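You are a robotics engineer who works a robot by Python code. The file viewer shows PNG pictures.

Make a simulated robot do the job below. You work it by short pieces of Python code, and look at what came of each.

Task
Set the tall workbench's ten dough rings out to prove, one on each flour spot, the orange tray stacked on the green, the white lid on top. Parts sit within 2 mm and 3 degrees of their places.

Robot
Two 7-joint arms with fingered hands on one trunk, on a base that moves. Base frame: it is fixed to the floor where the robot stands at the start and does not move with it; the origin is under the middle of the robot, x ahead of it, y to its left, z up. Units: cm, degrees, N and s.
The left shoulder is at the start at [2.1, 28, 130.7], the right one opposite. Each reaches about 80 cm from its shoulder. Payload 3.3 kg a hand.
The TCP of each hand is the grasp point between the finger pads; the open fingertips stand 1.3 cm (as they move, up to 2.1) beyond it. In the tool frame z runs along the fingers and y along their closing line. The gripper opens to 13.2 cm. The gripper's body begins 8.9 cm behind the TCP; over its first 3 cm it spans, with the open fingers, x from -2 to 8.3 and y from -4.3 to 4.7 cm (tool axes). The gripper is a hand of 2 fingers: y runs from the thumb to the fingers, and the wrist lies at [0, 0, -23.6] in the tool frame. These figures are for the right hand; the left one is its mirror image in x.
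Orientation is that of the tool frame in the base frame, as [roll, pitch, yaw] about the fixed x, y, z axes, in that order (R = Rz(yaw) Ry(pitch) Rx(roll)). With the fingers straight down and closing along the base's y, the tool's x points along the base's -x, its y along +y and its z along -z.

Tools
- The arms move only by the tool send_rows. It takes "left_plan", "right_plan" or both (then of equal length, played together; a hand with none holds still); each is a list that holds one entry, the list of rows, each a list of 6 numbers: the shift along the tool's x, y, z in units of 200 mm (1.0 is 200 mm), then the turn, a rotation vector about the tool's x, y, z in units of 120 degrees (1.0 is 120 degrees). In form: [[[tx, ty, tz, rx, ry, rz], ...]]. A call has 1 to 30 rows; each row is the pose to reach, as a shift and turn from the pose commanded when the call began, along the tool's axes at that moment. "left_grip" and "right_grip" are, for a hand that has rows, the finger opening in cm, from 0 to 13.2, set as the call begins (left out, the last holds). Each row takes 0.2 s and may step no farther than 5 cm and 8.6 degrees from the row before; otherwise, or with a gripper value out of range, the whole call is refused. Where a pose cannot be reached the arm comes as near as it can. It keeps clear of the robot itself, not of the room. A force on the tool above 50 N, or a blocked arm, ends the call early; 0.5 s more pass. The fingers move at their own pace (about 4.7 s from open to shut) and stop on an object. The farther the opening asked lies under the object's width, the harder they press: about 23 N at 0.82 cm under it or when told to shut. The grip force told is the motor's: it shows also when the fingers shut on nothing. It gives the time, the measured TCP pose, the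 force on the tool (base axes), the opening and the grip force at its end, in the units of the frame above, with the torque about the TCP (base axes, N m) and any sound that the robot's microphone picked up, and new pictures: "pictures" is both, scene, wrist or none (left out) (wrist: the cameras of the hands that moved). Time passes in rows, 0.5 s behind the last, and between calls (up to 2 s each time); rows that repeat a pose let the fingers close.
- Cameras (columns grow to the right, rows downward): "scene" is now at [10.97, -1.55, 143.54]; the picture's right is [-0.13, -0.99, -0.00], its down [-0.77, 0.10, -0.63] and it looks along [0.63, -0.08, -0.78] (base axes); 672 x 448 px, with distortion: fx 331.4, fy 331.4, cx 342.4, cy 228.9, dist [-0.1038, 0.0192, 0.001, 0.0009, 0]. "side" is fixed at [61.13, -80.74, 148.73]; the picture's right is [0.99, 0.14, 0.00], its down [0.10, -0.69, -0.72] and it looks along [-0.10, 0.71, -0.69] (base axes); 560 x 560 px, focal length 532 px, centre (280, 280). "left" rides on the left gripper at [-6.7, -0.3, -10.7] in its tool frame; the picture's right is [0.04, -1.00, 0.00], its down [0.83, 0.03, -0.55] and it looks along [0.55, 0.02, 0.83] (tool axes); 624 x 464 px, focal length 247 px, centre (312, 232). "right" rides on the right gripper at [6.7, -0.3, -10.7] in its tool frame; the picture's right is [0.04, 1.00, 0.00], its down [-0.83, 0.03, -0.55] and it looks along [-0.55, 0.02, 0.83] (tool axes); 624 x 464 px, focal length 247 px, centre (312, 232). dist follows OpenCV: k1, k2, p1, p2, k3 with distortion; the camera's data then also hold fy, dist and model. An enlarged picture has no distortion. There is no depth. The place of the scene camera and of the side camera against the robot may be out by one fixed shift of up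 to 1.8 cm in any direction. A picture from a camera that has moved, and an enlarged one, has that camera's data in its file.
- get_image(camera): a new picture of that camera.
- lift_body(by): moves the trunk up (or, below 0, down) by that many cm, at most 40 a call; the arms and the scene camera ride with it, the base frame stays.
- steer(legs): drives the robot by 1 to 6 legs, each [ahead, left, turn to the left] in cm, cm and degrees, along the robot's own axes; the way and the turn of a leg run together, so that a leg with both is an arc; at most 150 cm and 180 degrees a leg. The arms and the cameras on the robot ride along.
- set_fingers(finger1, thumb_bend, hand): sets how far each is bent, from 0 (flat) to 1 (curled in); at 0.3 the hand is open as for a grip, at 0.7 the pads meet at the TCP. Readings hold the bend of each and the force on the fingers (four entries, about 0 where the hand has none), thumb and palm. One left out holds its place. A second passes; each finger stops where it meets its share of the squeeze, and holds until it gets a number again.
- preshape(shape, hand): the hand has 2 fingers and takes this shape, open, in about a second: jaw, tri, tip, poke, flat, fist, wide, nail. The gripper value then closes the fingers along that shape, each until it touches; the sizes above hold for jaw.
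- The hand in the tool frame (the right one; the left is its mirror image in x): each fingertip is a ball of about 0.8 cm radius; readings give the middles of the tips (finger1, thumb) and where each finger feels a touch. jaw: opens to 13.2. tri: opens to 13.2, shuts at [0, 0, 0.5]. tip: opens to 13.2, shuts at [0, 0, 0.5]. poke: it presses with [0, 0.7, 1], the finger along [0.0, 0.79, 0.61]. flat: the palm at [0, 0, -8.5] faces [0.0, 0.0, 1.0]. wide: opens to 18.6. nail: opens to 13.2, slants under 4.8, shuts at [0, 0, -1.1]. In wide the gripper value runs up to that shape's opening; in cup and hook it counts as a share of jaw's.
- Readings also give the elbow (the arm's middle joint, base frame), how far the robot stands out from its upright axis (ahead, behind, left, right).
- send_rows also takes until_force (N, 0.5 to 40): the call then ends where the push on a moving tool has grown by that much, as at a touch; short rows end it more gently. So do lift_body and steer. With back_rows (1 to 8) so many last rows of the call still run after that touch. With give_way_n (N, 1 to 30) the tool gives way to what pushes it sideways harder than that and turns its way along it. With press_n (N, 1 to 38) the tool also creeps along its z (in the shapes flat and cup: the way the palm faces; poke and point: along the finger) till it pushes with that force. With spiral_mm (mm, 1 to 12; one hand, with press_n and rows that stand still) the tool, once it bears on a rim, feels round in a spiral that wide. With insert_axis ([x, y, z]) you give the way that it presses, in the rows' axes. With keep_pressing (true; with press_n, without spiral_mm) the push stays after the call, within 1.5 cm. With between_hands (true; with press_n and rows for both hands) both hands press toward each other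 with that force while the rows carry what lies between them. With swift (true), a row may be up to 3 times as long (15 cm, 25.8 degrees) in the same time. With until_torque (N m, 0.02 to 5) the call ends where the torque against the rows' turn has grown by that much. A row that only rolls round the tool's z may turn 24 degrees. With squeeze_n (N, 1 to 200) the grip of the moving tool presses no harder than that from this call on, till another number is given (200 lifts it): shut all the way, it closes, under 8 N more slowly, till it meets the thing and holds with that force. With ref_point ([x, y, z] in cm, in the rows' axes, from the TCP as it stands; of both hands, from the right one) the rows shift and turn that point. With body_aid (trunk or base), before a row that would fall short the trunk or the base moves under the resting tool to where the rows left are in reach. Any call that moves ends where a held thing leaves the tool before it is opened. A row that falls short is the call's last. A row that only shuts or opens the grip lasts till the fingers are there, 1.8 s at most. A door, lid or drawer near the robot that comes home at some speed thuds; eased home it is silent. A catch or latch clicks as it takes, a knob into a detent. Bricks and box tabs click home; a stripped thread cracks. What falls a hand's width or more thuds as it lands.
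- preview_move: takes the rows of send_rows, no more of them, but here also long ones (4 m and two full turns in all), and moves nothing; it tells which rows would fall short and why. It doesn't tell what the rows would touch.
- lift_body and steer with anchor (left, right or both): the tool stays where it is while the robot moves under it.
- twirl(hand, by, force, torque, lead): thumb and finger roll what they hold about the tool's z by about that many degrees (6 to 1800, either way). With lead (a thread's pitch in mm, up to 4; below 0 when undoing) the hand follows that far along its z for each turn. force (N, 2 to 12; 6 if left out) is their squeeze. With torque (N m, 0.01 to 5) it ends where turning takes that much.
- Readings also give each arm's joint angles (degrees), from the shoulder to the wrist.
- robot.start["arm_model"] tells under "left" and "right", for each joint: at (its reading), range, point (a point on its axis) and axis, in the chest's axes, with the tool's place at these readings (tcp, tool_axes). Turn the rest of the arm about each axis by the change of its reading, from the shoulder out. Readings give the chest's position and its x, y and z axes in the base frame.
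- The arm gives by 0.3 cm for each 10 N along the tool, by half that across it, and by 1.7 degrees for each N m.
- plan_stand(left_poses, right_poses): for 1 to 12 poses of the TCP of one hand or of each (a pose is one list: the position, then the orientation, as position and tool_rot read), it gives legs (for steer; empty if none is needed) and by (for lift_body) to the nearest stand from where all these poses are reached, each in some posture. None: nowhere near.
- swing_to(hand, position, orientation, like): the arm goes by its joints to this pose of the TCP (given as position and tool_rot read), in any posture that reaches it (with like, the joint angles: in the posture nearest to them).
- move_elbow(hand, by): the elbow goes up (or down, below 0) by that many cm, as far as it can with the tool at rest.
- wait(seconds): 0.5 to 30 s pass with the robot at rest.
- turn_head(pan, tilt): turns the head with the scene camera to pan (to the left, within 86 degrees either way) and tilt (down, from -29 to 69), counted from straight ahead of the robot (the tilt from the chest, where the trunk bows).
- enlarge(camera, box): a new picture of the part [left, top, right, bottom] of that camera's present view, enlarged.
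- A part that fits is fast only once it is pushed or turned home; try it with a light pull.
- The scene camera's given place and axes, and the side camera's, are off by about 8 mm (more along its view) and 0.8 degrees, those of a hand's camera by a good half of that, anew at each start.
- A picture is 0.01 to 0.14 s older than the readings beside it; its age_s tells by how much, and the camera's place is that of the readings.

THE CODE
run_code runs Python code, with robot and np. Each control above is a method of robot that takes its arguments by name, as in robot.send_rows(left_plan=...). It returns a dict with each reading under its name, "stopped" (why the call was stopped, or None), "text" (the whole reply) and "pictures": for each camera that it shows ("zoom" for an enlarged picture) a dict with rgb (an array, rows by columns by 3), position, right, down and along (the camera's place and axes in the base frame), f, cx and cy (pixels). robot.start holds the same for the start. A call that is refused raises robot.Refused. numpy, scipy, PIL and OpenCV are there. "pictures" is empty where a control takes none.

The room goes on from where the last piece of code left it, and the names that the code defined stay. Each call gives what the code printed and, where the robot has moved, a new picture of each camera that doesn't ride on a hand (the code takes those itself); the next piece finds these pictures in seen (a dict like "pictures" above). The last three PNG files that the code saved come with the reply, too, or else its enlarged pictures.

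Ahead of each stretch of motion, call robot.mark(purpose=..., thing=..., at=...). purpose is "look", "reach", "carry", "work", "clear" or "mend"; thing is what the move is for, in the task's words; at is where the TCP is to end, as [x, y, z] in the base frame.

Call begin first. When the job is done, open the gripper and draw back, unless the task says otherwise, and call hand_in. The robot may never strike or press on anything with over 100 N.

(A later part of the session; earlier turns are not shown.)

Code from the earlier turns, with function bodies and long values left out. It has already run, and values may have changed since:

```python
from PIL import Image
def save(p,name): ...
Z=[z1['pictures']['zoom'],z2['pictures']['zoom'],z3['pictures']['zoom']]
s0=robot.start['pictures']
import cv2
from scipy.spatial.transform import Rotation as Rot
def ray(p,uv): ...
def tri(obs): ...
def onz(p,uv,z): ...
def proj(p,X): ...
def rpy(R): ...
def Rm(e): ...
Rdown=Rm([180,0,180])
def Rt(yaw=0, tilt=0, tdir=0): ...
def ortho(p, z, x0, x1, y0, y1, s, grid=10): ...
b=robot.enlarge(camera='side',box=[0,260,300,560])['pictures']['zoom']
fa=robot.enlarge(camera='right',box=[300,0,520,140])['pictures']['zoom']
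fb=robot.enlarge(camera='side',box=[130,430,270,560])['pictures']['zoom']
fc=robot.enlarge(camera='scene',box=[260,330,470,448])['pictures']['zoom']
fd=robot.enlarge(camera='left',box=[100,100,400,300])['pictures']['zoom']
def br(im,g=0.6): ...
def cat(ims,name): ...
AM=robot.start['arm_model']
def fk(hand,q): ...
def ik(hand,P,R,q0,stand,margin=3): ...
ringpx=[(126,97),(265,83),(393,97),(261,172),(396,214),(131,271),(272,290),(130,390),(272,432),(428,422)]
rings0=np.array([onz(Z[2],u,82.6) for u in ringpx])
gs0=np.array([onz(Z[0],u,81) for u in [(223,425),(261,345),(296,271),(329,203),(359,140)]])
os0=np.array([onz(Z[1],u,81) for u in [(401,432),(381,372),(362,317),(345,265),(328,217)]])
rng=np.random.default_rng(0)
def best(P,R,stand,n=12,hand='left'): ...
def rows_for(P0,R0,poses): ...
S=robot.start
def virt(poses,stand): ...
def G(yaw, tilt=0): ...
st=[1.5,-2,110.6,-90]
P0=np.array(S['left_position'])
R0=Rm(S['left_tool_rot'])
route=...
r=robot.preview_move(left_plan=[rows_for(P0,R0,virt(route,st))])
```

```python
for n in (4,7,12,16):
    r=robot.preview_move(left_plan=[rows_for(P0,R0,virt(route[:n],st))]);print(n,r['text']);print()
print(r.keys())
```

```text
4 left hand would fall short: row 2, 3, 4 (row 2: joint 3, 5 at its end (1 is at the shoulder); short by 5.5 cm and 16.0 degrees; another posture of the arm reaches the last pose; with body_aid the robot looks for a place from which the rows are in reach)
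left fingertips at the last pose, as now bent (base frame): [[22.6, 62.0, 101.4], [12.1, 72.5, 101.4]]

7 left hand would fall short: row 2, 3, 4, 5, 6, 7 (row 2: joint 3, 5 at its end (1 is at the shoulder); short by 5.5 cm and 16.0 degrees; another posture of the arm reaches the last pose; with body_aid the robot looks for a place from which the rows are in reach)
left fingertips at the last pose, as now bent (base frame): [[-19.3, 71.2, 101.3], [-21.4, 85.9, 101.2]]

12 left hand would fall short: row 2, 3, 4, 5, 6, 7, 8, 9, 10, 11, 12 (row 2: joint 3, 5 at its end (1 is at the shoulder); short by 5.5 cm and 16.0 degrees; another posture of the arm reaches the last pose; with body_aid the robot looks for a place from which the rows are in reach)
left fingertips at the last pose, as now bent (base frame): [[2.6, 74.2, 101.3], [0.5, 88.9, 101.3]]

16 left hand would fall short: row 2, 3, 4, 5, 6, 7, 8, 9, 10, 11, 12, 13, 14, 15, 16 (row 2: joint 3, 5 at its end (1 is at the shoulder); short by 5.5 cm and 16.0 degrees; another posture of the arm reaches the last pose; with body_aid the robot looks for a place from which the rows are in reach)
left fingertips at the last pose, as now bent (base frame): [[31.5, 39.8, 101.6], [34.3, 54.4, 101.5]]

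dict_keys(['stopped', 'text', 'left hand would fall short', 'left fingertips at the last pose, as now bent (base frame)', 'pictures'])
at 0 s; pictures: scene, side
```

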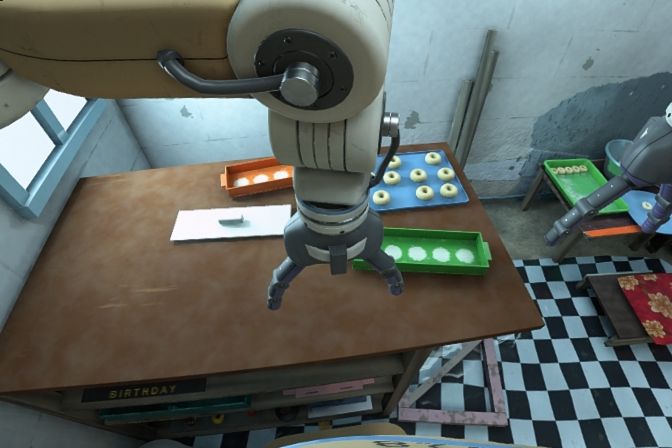

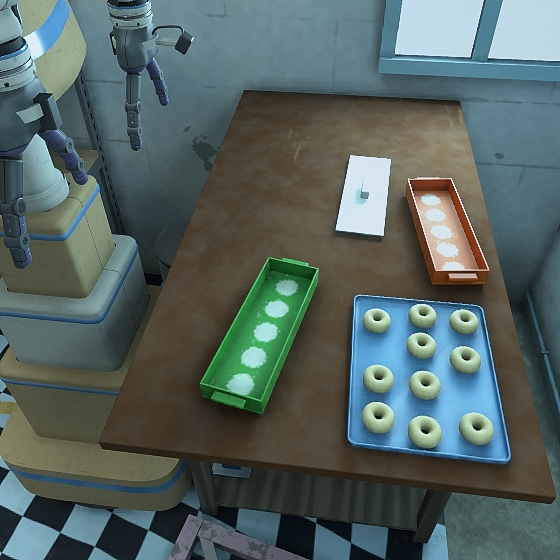

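```python
import time
def track(hand,P,R,q0,stand,iters=12,margin=1):
    c=np.array(stand[:3]);C=Rm([0,0,stand[3]])
    Pl=C.T@(np.array(P)-c);Rl=C.T@R
    rg=np.array(AM[hand]['range']);lo=rg[:,0]+margin;hi=rg[:,1]-margin
    q=np.array(q0,float)
    for it in range(iters):
        p,Rr,pts,axs=fk(hand,q)
        e=np.r_[Pl-p,30*cv2.Rodrigues(Rl@Rr.T)[0].ravel()]
        J=np.vstack([np.cross(axs,p-pts).T,30*axs.T])
        g=4*(np.exp(-(q-lo)/12)-np.exp(-(hi-q)/12)) if it<iters-4 else np.zeros(7)
        free=np.ones(7,bool)
        for _ in range(3):
            Jf=J*free;Ji=Jf.T@np.linalg.inv(Jf@Jf.T+1*np.eye(6))
            dq=np.degrees(Ji@e)+(g*free-Ji@Jf@g)
            bad=((q<=lo+1e-6)&(dq<0))|((q>=hi-1e-6)&(dq>0))
            if not bad.any():break
            free&=~bad
        dq*=min(1,10/max(1e-9,np.abs(dq).max()));q=np.clip(q+dq,lo,hi)
    return q,np.linalg.norm(e),C@pts[3]+c
def dens(route,step=5,ang=10):
    out=[(np.array(route[0][0],float),route[0][1],0)]
    for k,((a,Ra),(b,Rb)) in enumerate(zip(route[:-1],route[1:])):
        a=np.array(a,float);b=np.array(b,float);rv=Rot.from_matrix(Ra.T@Rb).as_rotvec()
        n=int(max(1,np.ceil(np.linalg.norm(b-a)/step),np.ceil(np.degrees(np.linalg.norm(rv))/ang)))
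        for i in range(1,n+1): out.append((a+(b-a)*i/n,Ra@Rot.from_rotvec(rv*i/n).as_matrix(),k+1 if i==n else None))
    return out
def sim(hand,route,q,stand,verbose=False):
    rg=np.array(AM[hand]['range']);worst=0;mm=999;ez=999
    for P,R,k in dens(route):
        q,e,el=track(hand,P,R,q,stand);worst=max(worst,e);mm=min(mm,np.min(np.minimum(q-rg[:,0],rg[:,1]-q)));ez=min(ez,el[2])
        if verbose and k is not None: print(k,P,np.round(q),round(e,2),np.round(el))
        if worst>8 and not verbose:break
    return round(worst,2),round(mm,1),round(ez)
def mk(f):
    g=(lambda y,t=0:G(y,t)) if f==0 else (lambda y,t=0:G(y-180,-t))
    return [([68.6,-19.5,90],g(135)),([82.6,-37.8,82],g(135,28)),([48.5,-34.8,82],g(89,28)),([52.6,-13,82],g(89,10)),([69,-38,82],g(135)),([79.9,18.2,82],g(98)),([68.6,-19.5,82],g(98)),([82.9,-3.7,82],g(98)),([81.4,7.2,88],g(98)),([50.5,-24,88],g(79)),([66,18,84],g(87))]
t=time.time()
for hand,st in (('left',[1.5,-2,110.6,-90]),('right',[1.5,-4,110.6,90])):
  for f in (0,1):
    rt=mk(f);print(hand,f);done=[]
    for q,e,el in best(*rt[0],st,30,hand):
        if e>0.1:continue
        for _ in range(5): q,e,el=track(hand,*rt[0],q,st,30)
        if any(np.abs(q-d).max()<25 for d in done):continue
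        done.append(q);print('  ',np.round(q),np.round(el),sim(hand,rt,q,st))
print(time.time()-t)
```

```text
left 0
   [144.  32. 104.  93.  39.  41.  86.] [ 48. -18. 129.] (np.float64(5.91), np.float64(1.0), 112)
   [  5. 127. -42.  90. -55.  37.  41.] [ 54.  -4. 127.] (np.float64(2.64), np.float64(1.0), 113)
left 1
   [137.  32.  99.  91.  51.  38. -89.] [ 48. -20. 127.] (np.float64(5.92), np.float64(1.0), 112)
   [   4.  128.  -43.   91.  -51.   38. -137.] [ 54.  -5. 127.] (np.float64(9.83), np.float64(1.0), 115)
right 0
   [   8.  134. -132.   90.   31.   43.  -53.] [ 52.  -7. 129.] (np.float64(2.01), np.float64(1.0), 113)
right 1
   [  12.  137. -128.   91.   19.   45.  121.] [ 51.  -8. 130.] (np.float64(9.81), np.float64(1.0), 113)
4.41693377494812
at 0 s; pictures: none, as the robot has not moved
```

```python
for hand,st,q in (('left',[1.5,-2,110.6,-90],[5,127,-42,90,-55,37,41]),('left',[1.5,-2,110.6,-90],[144,32,104,93,39,41,86]),('right',[1.5,-4,110.6,90],[8,134,-132,90,31,43,-53])):
    print(hand);print(sim(hand,mk(0),q,st,True))
```

```text
left
0 [ 68.6 -19.5  90. ] [  5. 127. -42.  90. -55.  37.  41.] 0.0 [ 54.  -4. 127.]
1 [ 82.6 -37.8  82. ] [-56. 114.   0.  50. -23.  25.  51.] 0.0 [ 56. -15. 115.]
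2 [ 48.5 -34.8  82. ] [ -1. 113. -26. 130. -31. -14.  32.] 0.0 [ 57.  -6. 121.]
3 [ 52.6 -13.   82. ] [ 24. 137. -75. 141. -24.  -0.  11.] 0.0 [ 52.   4. 129.]
4 [ 69. -38.  82.] [-64. 131.   3.  47. -40.  54.  55.] 0.0 [ 52. -22. 116.]
5 [79.9 18.2 82. ] [  64.  116. -146.   33.  -24.   66.  -36.] 0.1 [ 57.   7. 113.]
6 [ 68.6 -19.5  82. ] [ 15. 111. -44.  88. -63.  21.  -0.] 0.0 [ 58.  -3. 119.]
7 [82.9 -3.7 82. ] [  6. 104. -76.  39. -39.  59. -24.] 0.0 [ 59.  -4. 115.]
8 [81.4  7.2 88. ] [  30.  115. -104.   43.  -41.   64.  -36.] 0.0 [ 57.   2. 119.]
9 [ 50.5 -24.   88. ] [  5. 122. -14. 128. -63.  20.  27.] 0.0 [ 55.  -5. 126.]
10 [66. 18. 84.] [ 74. 146. -95.  73. -83.  17. -76.] 1.95 [ 48.  18. 117.]
(np.float64(2.64), np.float64(1.0), 113)
left
0 [ 68.6 -19.5  90. ] [143.  32. 103.  92.  40.  41.  86.] 0.0 [ 48. -18. 129.]
1 [ 82.6 -37.8  82. ] [112.  51. 136.  47.  32.  22. 103.] 0.0 [ 54. -20. 115.]
2 [ 48.5 -34.8  82. ] [124.  13. 124. 130.  58. -16.  43.] 0.0 [ 39. -27. 125.]
3 [ 52.6 -13.   82. ] [135.  32.  96. 141.  52.   1.   7.] 0.0 [ 47. -20. 127.]
4 [ 69. -38.  82.] [113.  43. 142.  47.  38.  54. 116.] 0.0 [ 51. -23. 116.]
5 [79.9 18.2 82. ] [169.  88.  11.  51.  83.   1.  48.] 5.91 [ 59.  -1. 112.]
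6 [ 68.6 -19.5  82. ] [124.  38. 107.  90.  50.  27.  55.] 0.0 [ 50. -22. 122.]
7 [82.9 -3.7 82. ] [169.  76.  79.  41.  41.  57.  42.] 0.35 [ 59.  -4. 115.]
8 [81.4  7.2 88. ] [169.  74.  36.  45.  78.  29.  56.] 4.06 [ 58.  -2. 116.]
9 [ 50.5 -24.   88. ] [126.  -1. 104. 129.  57.  21.  40.] 0.0 [ 32. -27. 127.]
10 [66. 18. 84.] [169.  79.  18.  85.  83.  12.   4.] 0.73 [ 59.  -2. 116.]
(np.float64(5.91), np.float64(1.0), 112)
right
0 [ 68.6 -19.5  90. ] [   8.  134. -132.   90.   31.   44.  -53.] 0.0 [ 52.  -7. 129.]
1 [ 82.6 -37.8  82. ] [  72.  126. -144.   41.  -29.   28. -102.] 0.0 [ 54. -18. 114.]
2 [ 48.5 -34.8  82. ] [  32.  144. -146.  127.  -15.  -12.  -39.] 0.0 [ 48. -16. 129.]
3 [ 52.6 -13.   82. ] [   1.  141. -107.  139.    0.    1.  -12.] 0.0 [ 50.  -3. 132.]
4 [ 69. -38.  82.] [  73.  134. -146.   35.  -45.   59. -124.] 0.21 [ 51. -21. 114.]
5 [79.9 18.2 82. ] [-64. 115. -16.  33. -20.  66.  -3.] 0.0 [ 56.   9. 113.]
6 [ 68.6 -19.5  82. ] [  38.  137. -120.   91.  -20.   34.  -42.] 0.0 [ 51. -16. 125.]
7 [82.9 -3.7 82. ] [  9. 104. -87.  41. -26.  61. -30.] 0.0 [ 58.  -3. 115.]
8 [81.4  7.2 88. ] [-21. 115. -56.  47. -26.  64. -18.] 0.0 [ 57.   3. 120.]
9 [ 50.5 -24.   88. ] [   9.  146. -146.  126.   21.   23.  -28.] 1.48 [ 47.  -8. 133.]
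10 [66. 18. 84.] [-44. 146. -62.  93.  30.  34.  47.] 0.0 [ 48.  14. 126.]
(np.float64(2.01), np.float64(1.0), 113)
at 0 s; pictures: none, as the robot has not moved
```

```python
def zoom(cam,box): return robot.enlarge(camera=cam,box=[int(round(v)) for v in box])['pictures']['zoom']
side0={k:zoom('side',bx) for k,bx in dict(gn=[195,325,290,420],gf=[235,250,330,345],on=[405,200,500,295],of=[395,165,490,260],lid=[318,148,413,243]).items()}
def show(r,h='left'):
    print({k:r.get(k) for k in ['stopped','clock',h+'_position',h+'_tool_rot',h+'_ft_force',h+'_finger_gap',h+'_gripper_force',h+'_finger forces',h+'_joint angles',h+'_elbow']})
robot.mark(purpose='reach',thing='dough rings',at=[-2.1,-30.2,107])
r=robot.steer(legs=[[-4.5,-2.5,0],[0,0,-89.8]]);print(r['text'])
```

```text
clock: 4.6
left_position: [-7.3, -30.79, 106.95]
left_tool_rot: [179.9, -0.1, 90.9]
left_ft_force: [-0.9, -0.7, 0.4]
left_moment: [0.0, -0.02, 0.01]
left_finger_gap: 13.19
left_gripper_force: 0.0
left_shape: jaw
left_bend: [0.3, 0.3]
left_finger forces: [0.1, 0.0, 0.0, 0.0, 0.1, 0.1]
left_fingertips: [[0.0, 7.47, 0.53], [0.02, -7.49, 0.56]]
left_joint angles: [107.7, -15.5, -91.5, 89.8, -83.7, 16.7, -73.9]
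left_elbow: [13.45, -30.57, 138.78]
right_position: [-40.76, -31.84, 113.0]
right_tool_rot: [179.8, 0.1, 91.0]
right_ft_force: [1.1, 0.0, -0.2]
right_moment: [0.0, 0.0, 0.0]
right_finger_gap: 13.19
right_gripper_force: 0.1
right_shape: jaw
right_bend: [0.3, 0.3]
right_finger forces: [0.0, 0.0, 0.0, 0.0, 0.0, 0.0]
right_fingertips: [[0.01, 7.41, 0.58], [0.0, -7.46, 0.52]]
right_joint angles: [-19.0, 134.1, 26.9, 130.9, -60.7, 30.2, 67.1]
right_elbow: [-52.52, -14.85, 149.75]
trunk travel left (down, up): [-58.8, 17.2]
robot x, y, heading: [-4.28, -2.53, -88.8]
stands out: [37.4, 31.0, 34.1, 55.8]
chest position: [-4.9, -3.15, 130.68]
chest axes: [[0.0171, -0.9998, -0.0088], [0.9999, 0.0171, 0.0023], [-0.0022, -0.0088, 1.0]]
head pan, tilt: [-7.7, 50.7]
at 5 s; pictures: scene, side, 065_zoom.png, 066_zoom.png, 067_zoom.png
```

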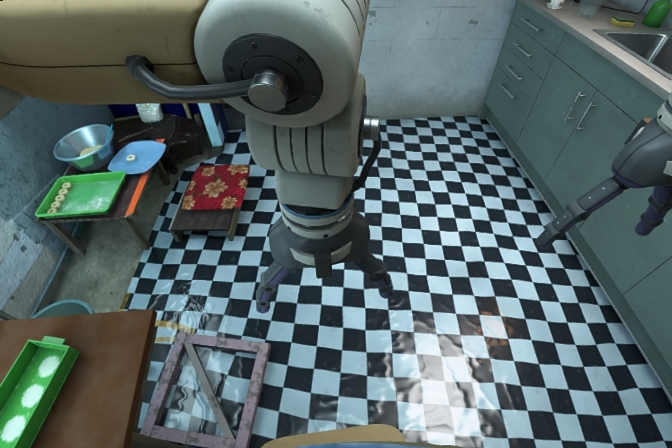

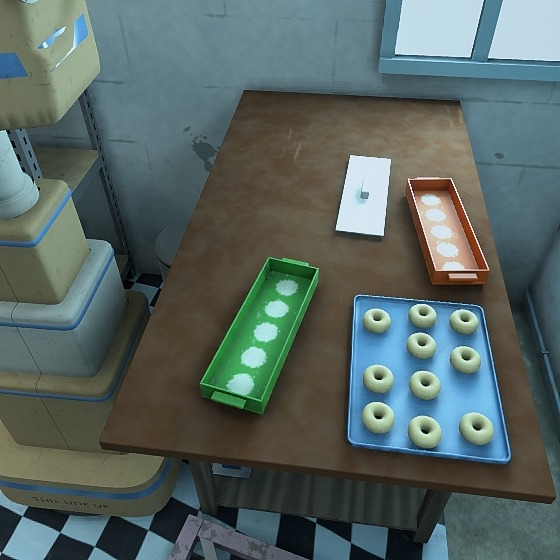

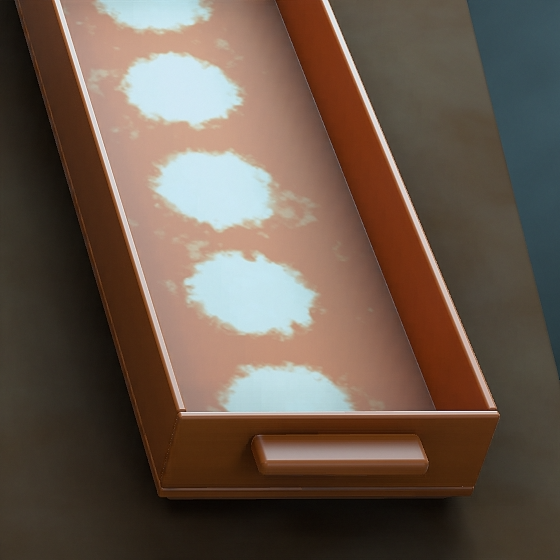

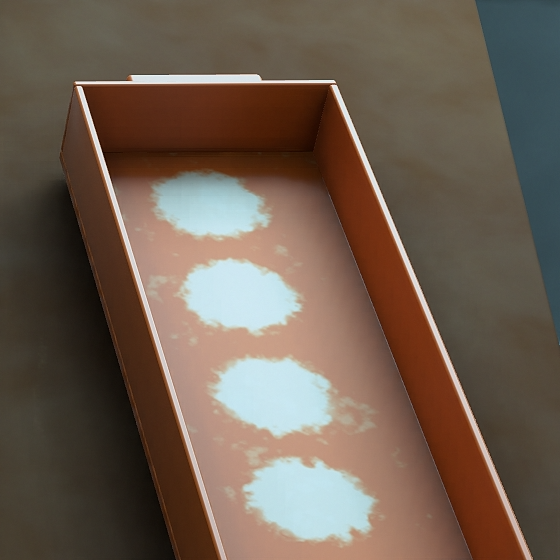

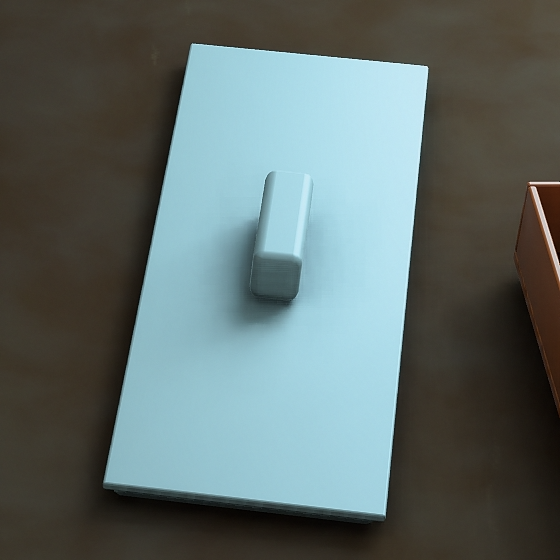

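```python
sc1=seen['scene']
L=robot.get_image(camera='left');print(L['text']);L=L['pictures']['left']
uv=proj(L,[[26,-20,5]])[0];print(uv)
e1=zoom('left',[uv[0]-80,max(0,uv[1]-60),uv[0]+80,max(0,uv[1]-60)+120])
e2=zoom('side',[100,420,240,560])
sc1g=zoom('scene',[0,300,200,448])
cat([br(L['rgb']),br(e1['rgb'])],'f1.png');cat([br(e2['rgb']),br(ortho(L,16,-40,45,-45,45,6,10))],'f2.png')
```

```text
taken
[234.71 119.66]
at 5 s; pictures: f1.png, f2.png
```

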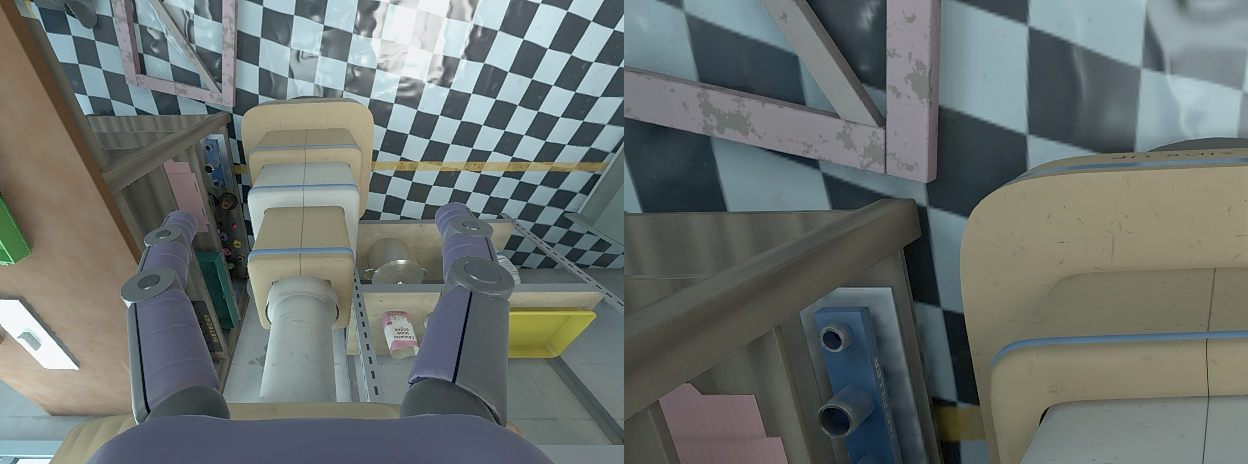

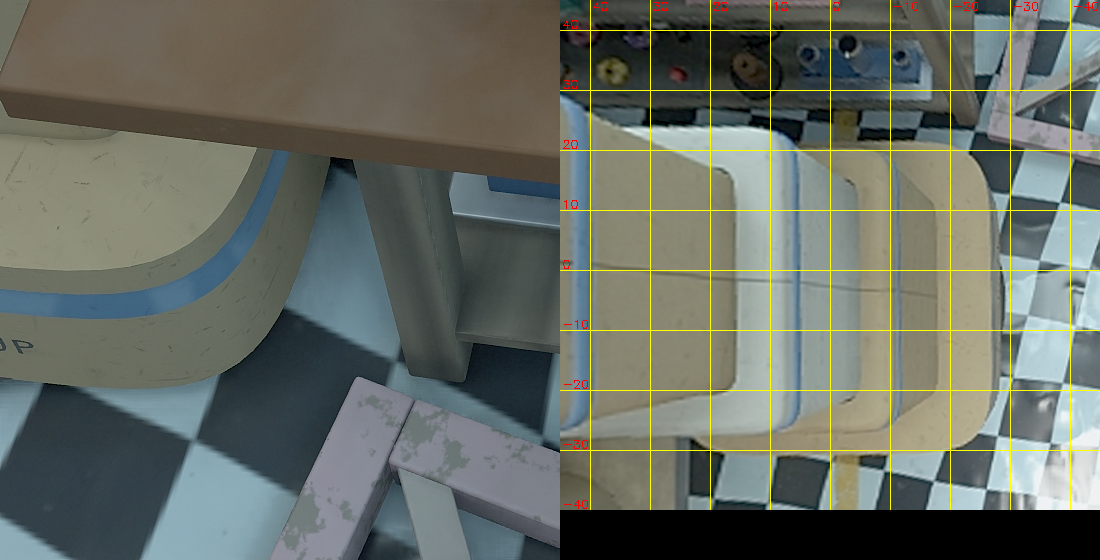

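```python
print(onz(e1,(917-624,199),0),onz(e1,(937-624,180),0))
robot.mark(purpose='reach',thing='dough rings',at=[-2.8,-28.8,107])
r=robot.steer(legs=[[-2.0,4.9,-1.0]]);show(r);print(r['robot x, y, heading'],r['chest position'],r['stands out'])
st=list(r['chest position'])+[r['robot x, y, heading'][2]]
for zc in (130.6,111):
    st[2]=zc
    for P in ([56,-15,118],[56,-15,100],[62,-15,100]):
        print(zc,P,track('left',P,G(110,15),[5,127,-42,90,-55,37,41],st,60))
```

```text
[ 28.82 -22.52   0.  ] [ 26.21 -24.36   0.  ]
{'stopped': None, 'clock': 6.0, 'left_position': [-2.66, -28.61, 107.02], 'left_tool_rot': [180.0, 0.0, 90.1], 'left_ft_force': [-0.1, -0.5, 0.1], 'left_finger_gap': 13.19, 'left_gripper_force': 0.0, 'left_finger forces': [0.1, 0.0, 0.0, 0.1, 0.0, 0.1], 'left_joint angles': [107.7, -15.4, -91.5, 90.0, -83.8, 16.6, -73.8], 'left_elbow': [17.93, -29.21, 138.84]}
[0.32, -0.49, -89.8] [0.15, -0.89, 130.65] [37.3, 29.6, 34.3, 55.5]
130.6 [56, -15, 118] (array([ 50.86, 140.43, -39.7 , 130.18, -70.68,  28.99,  32.44]), np.float64(1.6137320125058117e-10), array([ 48.36,  12.85, 145.68]))
130.6 [56, -15, 100] (array([ 38.05, 128.08, -79.07, 133.05, -33.23,  -6.08,  27.79]), np.float64(5.407822281352035e-11), array([ 53.07,   7.02, 143.3 ]))
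130.6 [62, -15, 100] (array([ 35.94, 126.68, -80.2 , 118.98, -30.23,   4.09,  20.54]), np.float64(3.7576363369059796e-11), array([ 53.46,   6.23, 143.11]))
111 [56, -15, 118] (array([ 35.06, 146.  , -15.61, 103.33, -83.  ,  48.49,  19.21]), np.float64(6.6334387819947525), array([ 45.36,   9.11, 131.94]))
111 [56, -15, 100] (array([ 49.59, 141.42, -36.51, 128.4 , -72.07,  31.95,  31.61]), np.float64(1.5273353076930271e-10), array([ 47.9 ,  12.77, 126.76]))
111 [62, -15, 100] (array([ 43.28, 140.3 , -43.68, 112.93, -68.51,  32.16,  17.99]), np.float64(1.1398410943275329e-10), array([ 48.54,  10.73, 127.76]))
at 6 s; pictures: scene, side
```

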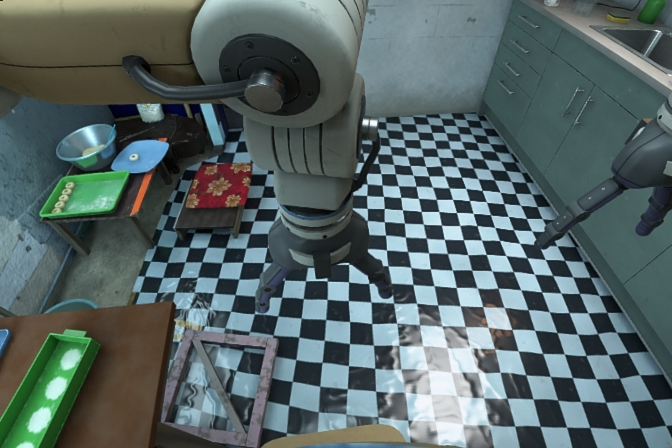

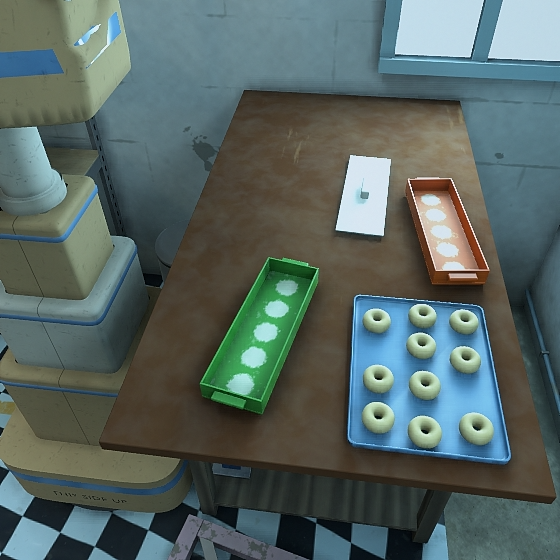

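```python
robot.mark(purpose='look',thing='dough rings',at=list(r['left_position']))
r=robot.turn_head(pan=80,tilt=38)
sc2=r['pictures']['scene']
print({a:b for a,b in sc2.items() if a!='rgb'})
```

```text
{'position': array([ 10.64,  -3.97, 145.84]), 'right': array([-0.17, -0.98, -0.  ]), 'down': array([-0.61,  0.11, -0.79]), 'along': array([ 0.78, -0.14, -0.62]), 'f': 331.4, 'cx': 342.4, 'cy': 228.9, 'fy': 331.4, 'dist': array([-0.1 ,  0.02,  0.  ,  0.  ,  0.  ]), 'model': 'radial', 'age_s': 0.118}
at 8 s; pictures: scene, side
```

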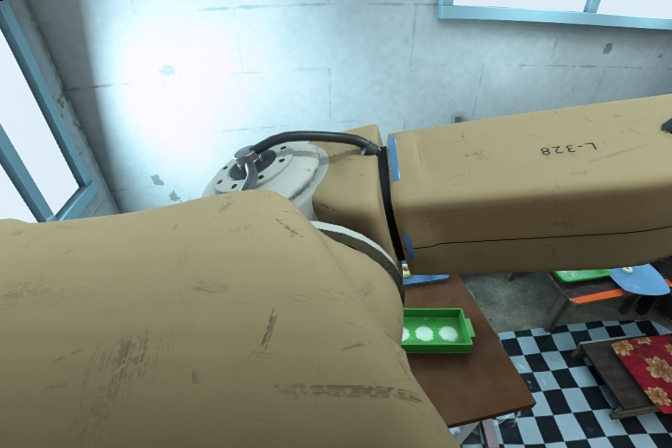

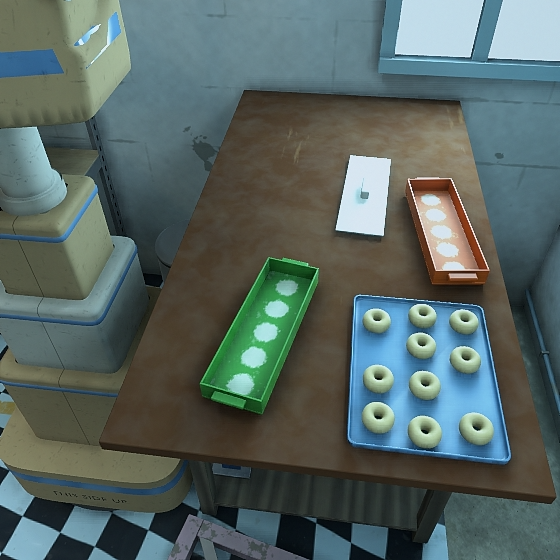

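```python
st=list(r['chest position'])+[r['robot x, y, heading'][2]]
Pt=[63,-13,116];Rtg=G(110,10)
q1,e,el=track('left',Pt,Rtg,[5,127,-42,90,-55,37,41],st,60);print(q1,e)
qa=np.array(r['left_joint angles'])
for t in np.linspace(0,1,11):
    p,R,pts,_=fk('left',qa+(q1-qa)*t);C=Rm([0,0,st[3]]);print(C@p+st[:3],C@pts[3]+st[:3],C@R[:,2])
```

```text
[ 39.59 139.16 -51.31 111.03 -64.5   30.9   14.78] 1.2786934358652403e-10
[ -2.69 -28.6  107.36] [ 17.81 -28.54 138.98] [-0.   -0.01 -1.  ]
[  0.3  -31.29 107.75] [ 25.48 -31.07 136.37] [-0.17  0.13 -0.98]
[  4.81 -33.99 107.37] [ 33.36 -31.21 133.1 ] [-0.33  0.2  -0.92]
[ 10.86 -36.1  106.27] [ 40.88 -28.89 129.97] [-0.47  0.2  -0.86]
[ 18.26 -37.03 104.7 ] [ 47.48 -24.36 127.72] [-0.56  0.14 -0.81]
[ 26.67 -36.32 103.17] [ 52.69 -18.17 126.98] [-0.6   0.04 -0.8 ]
[ 35.56 -33.78 102.34] [ 56.1  -11.1  128.09] [-0.57 -0.07 -0.82]
[ 44.28 -29.56 102.85] [ 57.46  -4.03 131.13] [-0.49 -0.15 -0.86]
[ 52.15 -24.16 105.21] [ 56.67   2.17 135.8 ] [-0.34 -0.2  -0.92]
[ 58.56 -18.35 109.65] [ 53.76   6.79 141.54] [-0.15 -0.21 -0.97]
[ 63. -13. 116.] [ 48.96   9.36 147.57] [ 0.06 -0.16 -0.98]
at 8 s; pictures: none, as the robot has not moved
```

```python
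robot.mark(purpose='reach',thing='dough ring',at=Pt)
r=robot.swing_to(hand='left',position=Pt,orientation=list(rpy(Rtg)),like=list(q1));show(r)
V=[]
def snap(r,name=None):
    p=robot.get_image(camera='left')['pictures']['left']
    p['tcp']=np.array(r['left_position']);p['R']=Rm(r['left_tool_rot']);p['zooms']=[];V.append(p)
    if name: save(p,name)
    return p
v=snap(r,'w.png')
```

```text
{'stopped': None, 'clock': 13.0, 'left_position': [62.89, -12.99, 116.03], 'left_tool_rot': [179.7, -10.0, -70.1], 'left_ft_force': [0.0, -0.1, -0.5], 'left_finger_gap': 13.19, 'left_gripper_force': 0.1, 'left_finger forces': [0.0, 0.1, 0.0, 0.0, 0.1, 0.0], 'left_joint angles': [41.1, 139.4, -52.0, 111.1, -64.8, 31.1, 14.2], 'left_elbow': [48.78, 9.26, 147.66]}
at 13 s; pictures: scene, side, w.png
```

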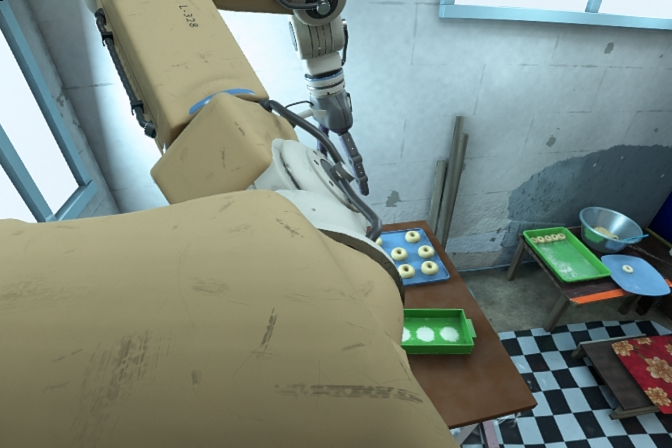

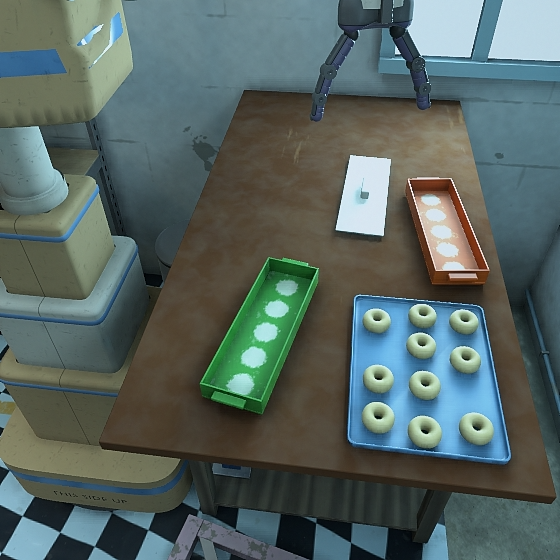

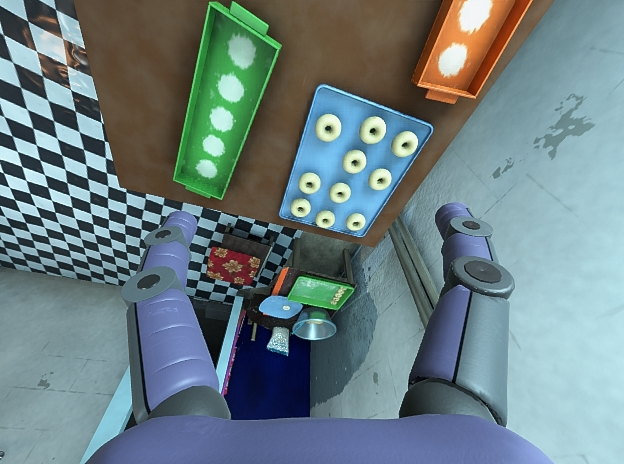

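```python
def mosaic(cam,n=3,r=None,rows=None,cols=None):
    W,H={'left':(624,464),'side':(560,560)}[cam]
    base=robot.get_image(camera=cam)['pictures'][cam]
    big=cv2.resize(np.asarray(base['rgb']),(W*n,H*n),interpolation=cv2.INTER_CUBIC)
    F=base['f']*n;CX=base['cx']*n-0.5;CY=base['cy']*n-0.5
    for i in (rows if rows is not None else range(n)):
        for j in (cols if cols is not None else range(n)):
            z=robot.enlarge(camera=cam,box=[W*j//n,H*i//n,W*(j+1)//n,H*(i+1)//n])['pictures']['zoom']
            U,Vv=np.meshgrid(np.arange(W*j,W*(j+1)),np.arange(H*i,H*(i+1)))
            mu=((U-CX)/F*z['f']+z['cx']-0.5).astype(np.float32);mv=((Vv-CY)/F*z['f']+z['cy']-0.5).astype(np.float32)
            big[H*i:H*(i+1),W*j:W*(j+1)]=cv2.remap(np.asarray(z['rgb']),mu,mv,cv2.INTER_LINEAR,borderMode=cv2.BORDER_REPLICATE)
    p=dict(base);p.update(rgb=big,f=F,cx=CX,cy=CY,cam=cam,small=base['rgb'])
    if r is not None: p['tcp']=np.array(r['left_position']);p['R']=Rm(r['left_tool_rot'])
    return p
t=time.time()
V=[mosaic('left',4,r,rows=[0,1,2],cols=[1,2,3])]
SD=mosaic('side',4,r,cols=[1,2,3])
print(time.time()-t)
def crop(p,box,name=None,s=1):
    im=np.asarray(p['rgb'])[box[1]:box[3],box[0]:box[2]]
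    if s!=1: im=cv2.resize(im,None,fx=s,fy=s,interpolation=cv2.INTER_CUBIC if s>1 else cv2.INTER_AREA)
    if name: Image.fromarray(im).save(name)
    return im
crop(V[0],[624,0,2200,1050],'w.png');crop(SD,[700,0,2240,2000],'s.png',0.6)
p=V[0];print(p['R'].T@(p['position']-p['tcp']),[p['R'].T@p[k] for k in ('right','down','along')])
```

```text
11.514387607574463
[ -6.65  -0.48 -10.62] [array([ 0.04, -1.  , -0.  ]), array([ 0.83,  0.03, -0.55]), array([0.55, 0.02, 0.83])]
at 13 s; pictures: w.png, s.png
```

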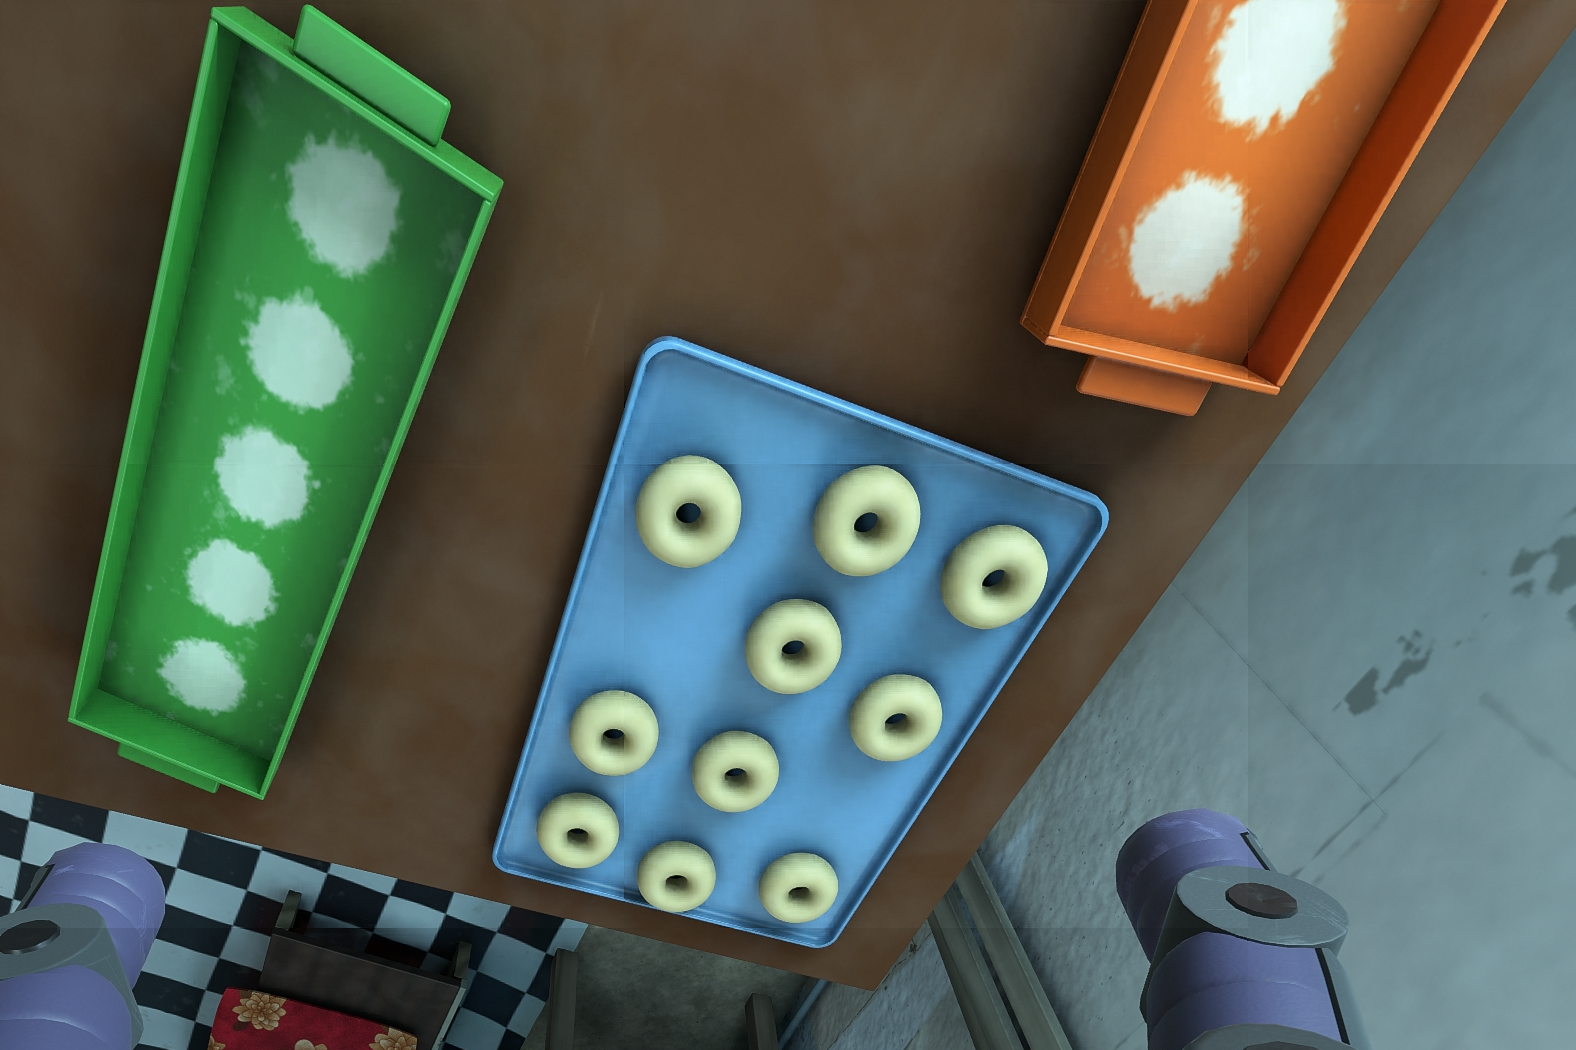

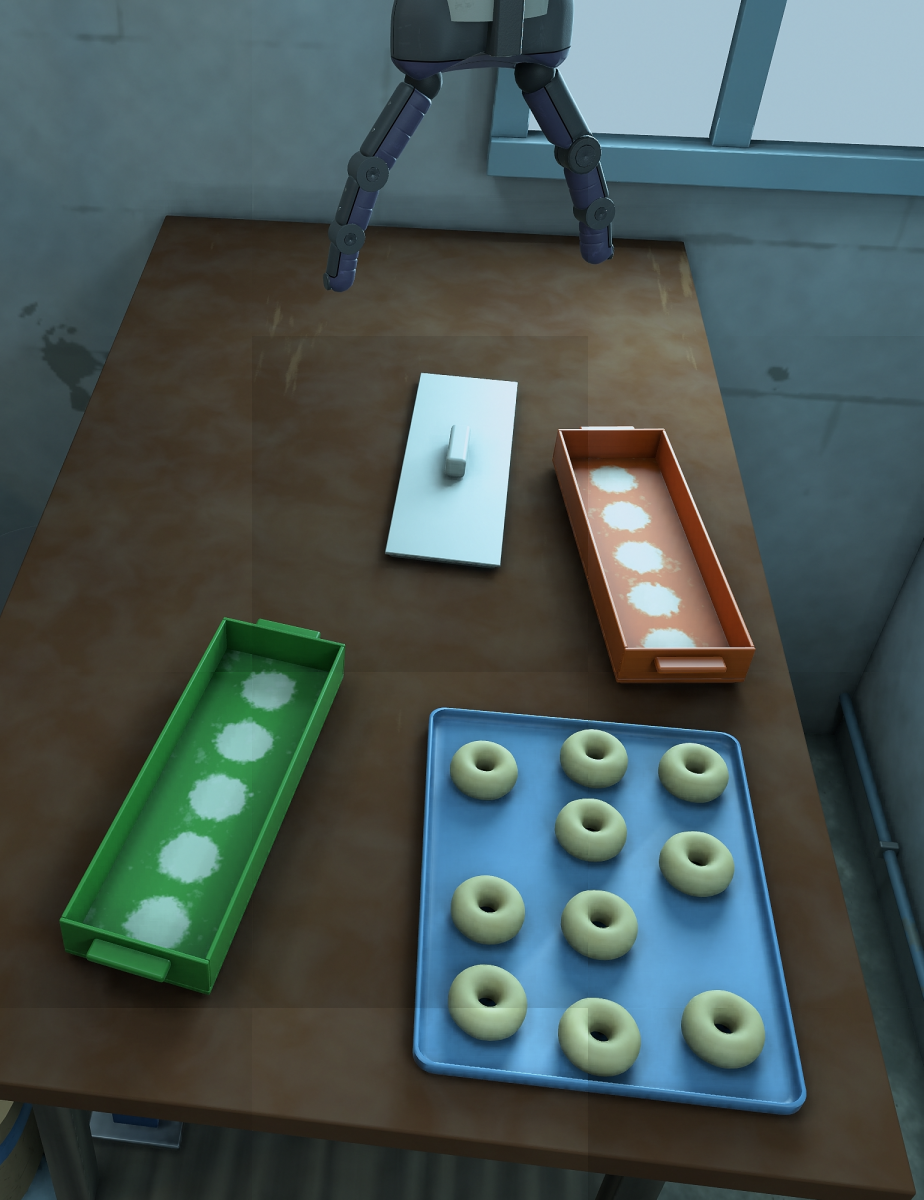

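```python
def CR(p): 
    M=np.c_[p['right'],p['down'],p['along']];u,_,vt=np.linalg.svd(M);return u@vt
R0=Rm(S['left_tool_rot']);print(R0.T@(s0['left']['position']-S['left_position']));print(np.round(R0.T@CR(s0['left']),4).tolist())
R0=Rm(S['right_tool_rot']);print(R0.T@(s0['right']['position']-S['right_position']));print(np.round(R0.T@CR(s0['right']),4).tolist())
robot.mark(purpose='reach',thing='dough ring',at=[63,-13,98])
r=robot.lift_body(by=-18);show(r);print(r['chest position'],r['chest axes'],r['robot x, y, heading'])
V.append(mosaic('left',3,r,rows=[0,1]))
p=V[-1];print(p['R'].T@(p['position']-p['tcp']),np.round(p['R'].T@CR(p),4).tolist())
print(robot.get_image(camera='left').keys())
crop(p,[0,0,1872,930],'w.png',0.8)
uv=proj(s0['side'],p['tcp'])[0];SF1=zoom('side',[uv[0]-60,uv[1]-80,uv[0]+60,uv[1]+40]);save(SF1,'s.png')
```

```text
[ -6.74  -0.34 -10.8 ]
[[0.0423, 0.8335, 0.5509], [-0.9991, 0.0358, 0.0225], [-0.001, -0.5513, 0.8343]]
[  6.64  -0.34 -10.74]
[[0.0399, -0.8317, -0.5539], [0.9992, 0.0336, 0.0216], [0.0006, -0.5543, 0.8323]]
{'stopped': None, 'clock': 15.8, 'left_position': [62.98, -12.9, 97.89], 'left_tool_rot': [180.0, -9.5, -70.0], 'left_ft_force': [-0.6, -0.4, 0.2], 'left_finger_gap': 13.19, 'left_gripper_force': 0.2, 'left_finger forces': [0.0, 0.0, 0.1, 0.0, 0.1, 0.1], 'left_joint angles': [44.6, 140.0, -52.5, 111.3, -66.2, 31.1, 13.0], 'left_elbow': [48.53, 9.22, 129.58]}
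[0.35, -1.66, 112.61] [[0.0004, -0.9988, -0.0495], [1.0, 0.0004, -0.0008], [0.0008, -0.0495, 0.9988]] [0.3, -0.5, -89.8]
[ -6.49  -0.36 -10.84] [[0.0386, 0.8319, 0.5536], [-0.9993, 0.0323, 0.0211], [-0.0003, -0.554, 0.8325]]
dict_keys(['stopped', 'text', 'taken', 'pictures'])
at 16 s; pictures: scene, side, w.png, s.png
```

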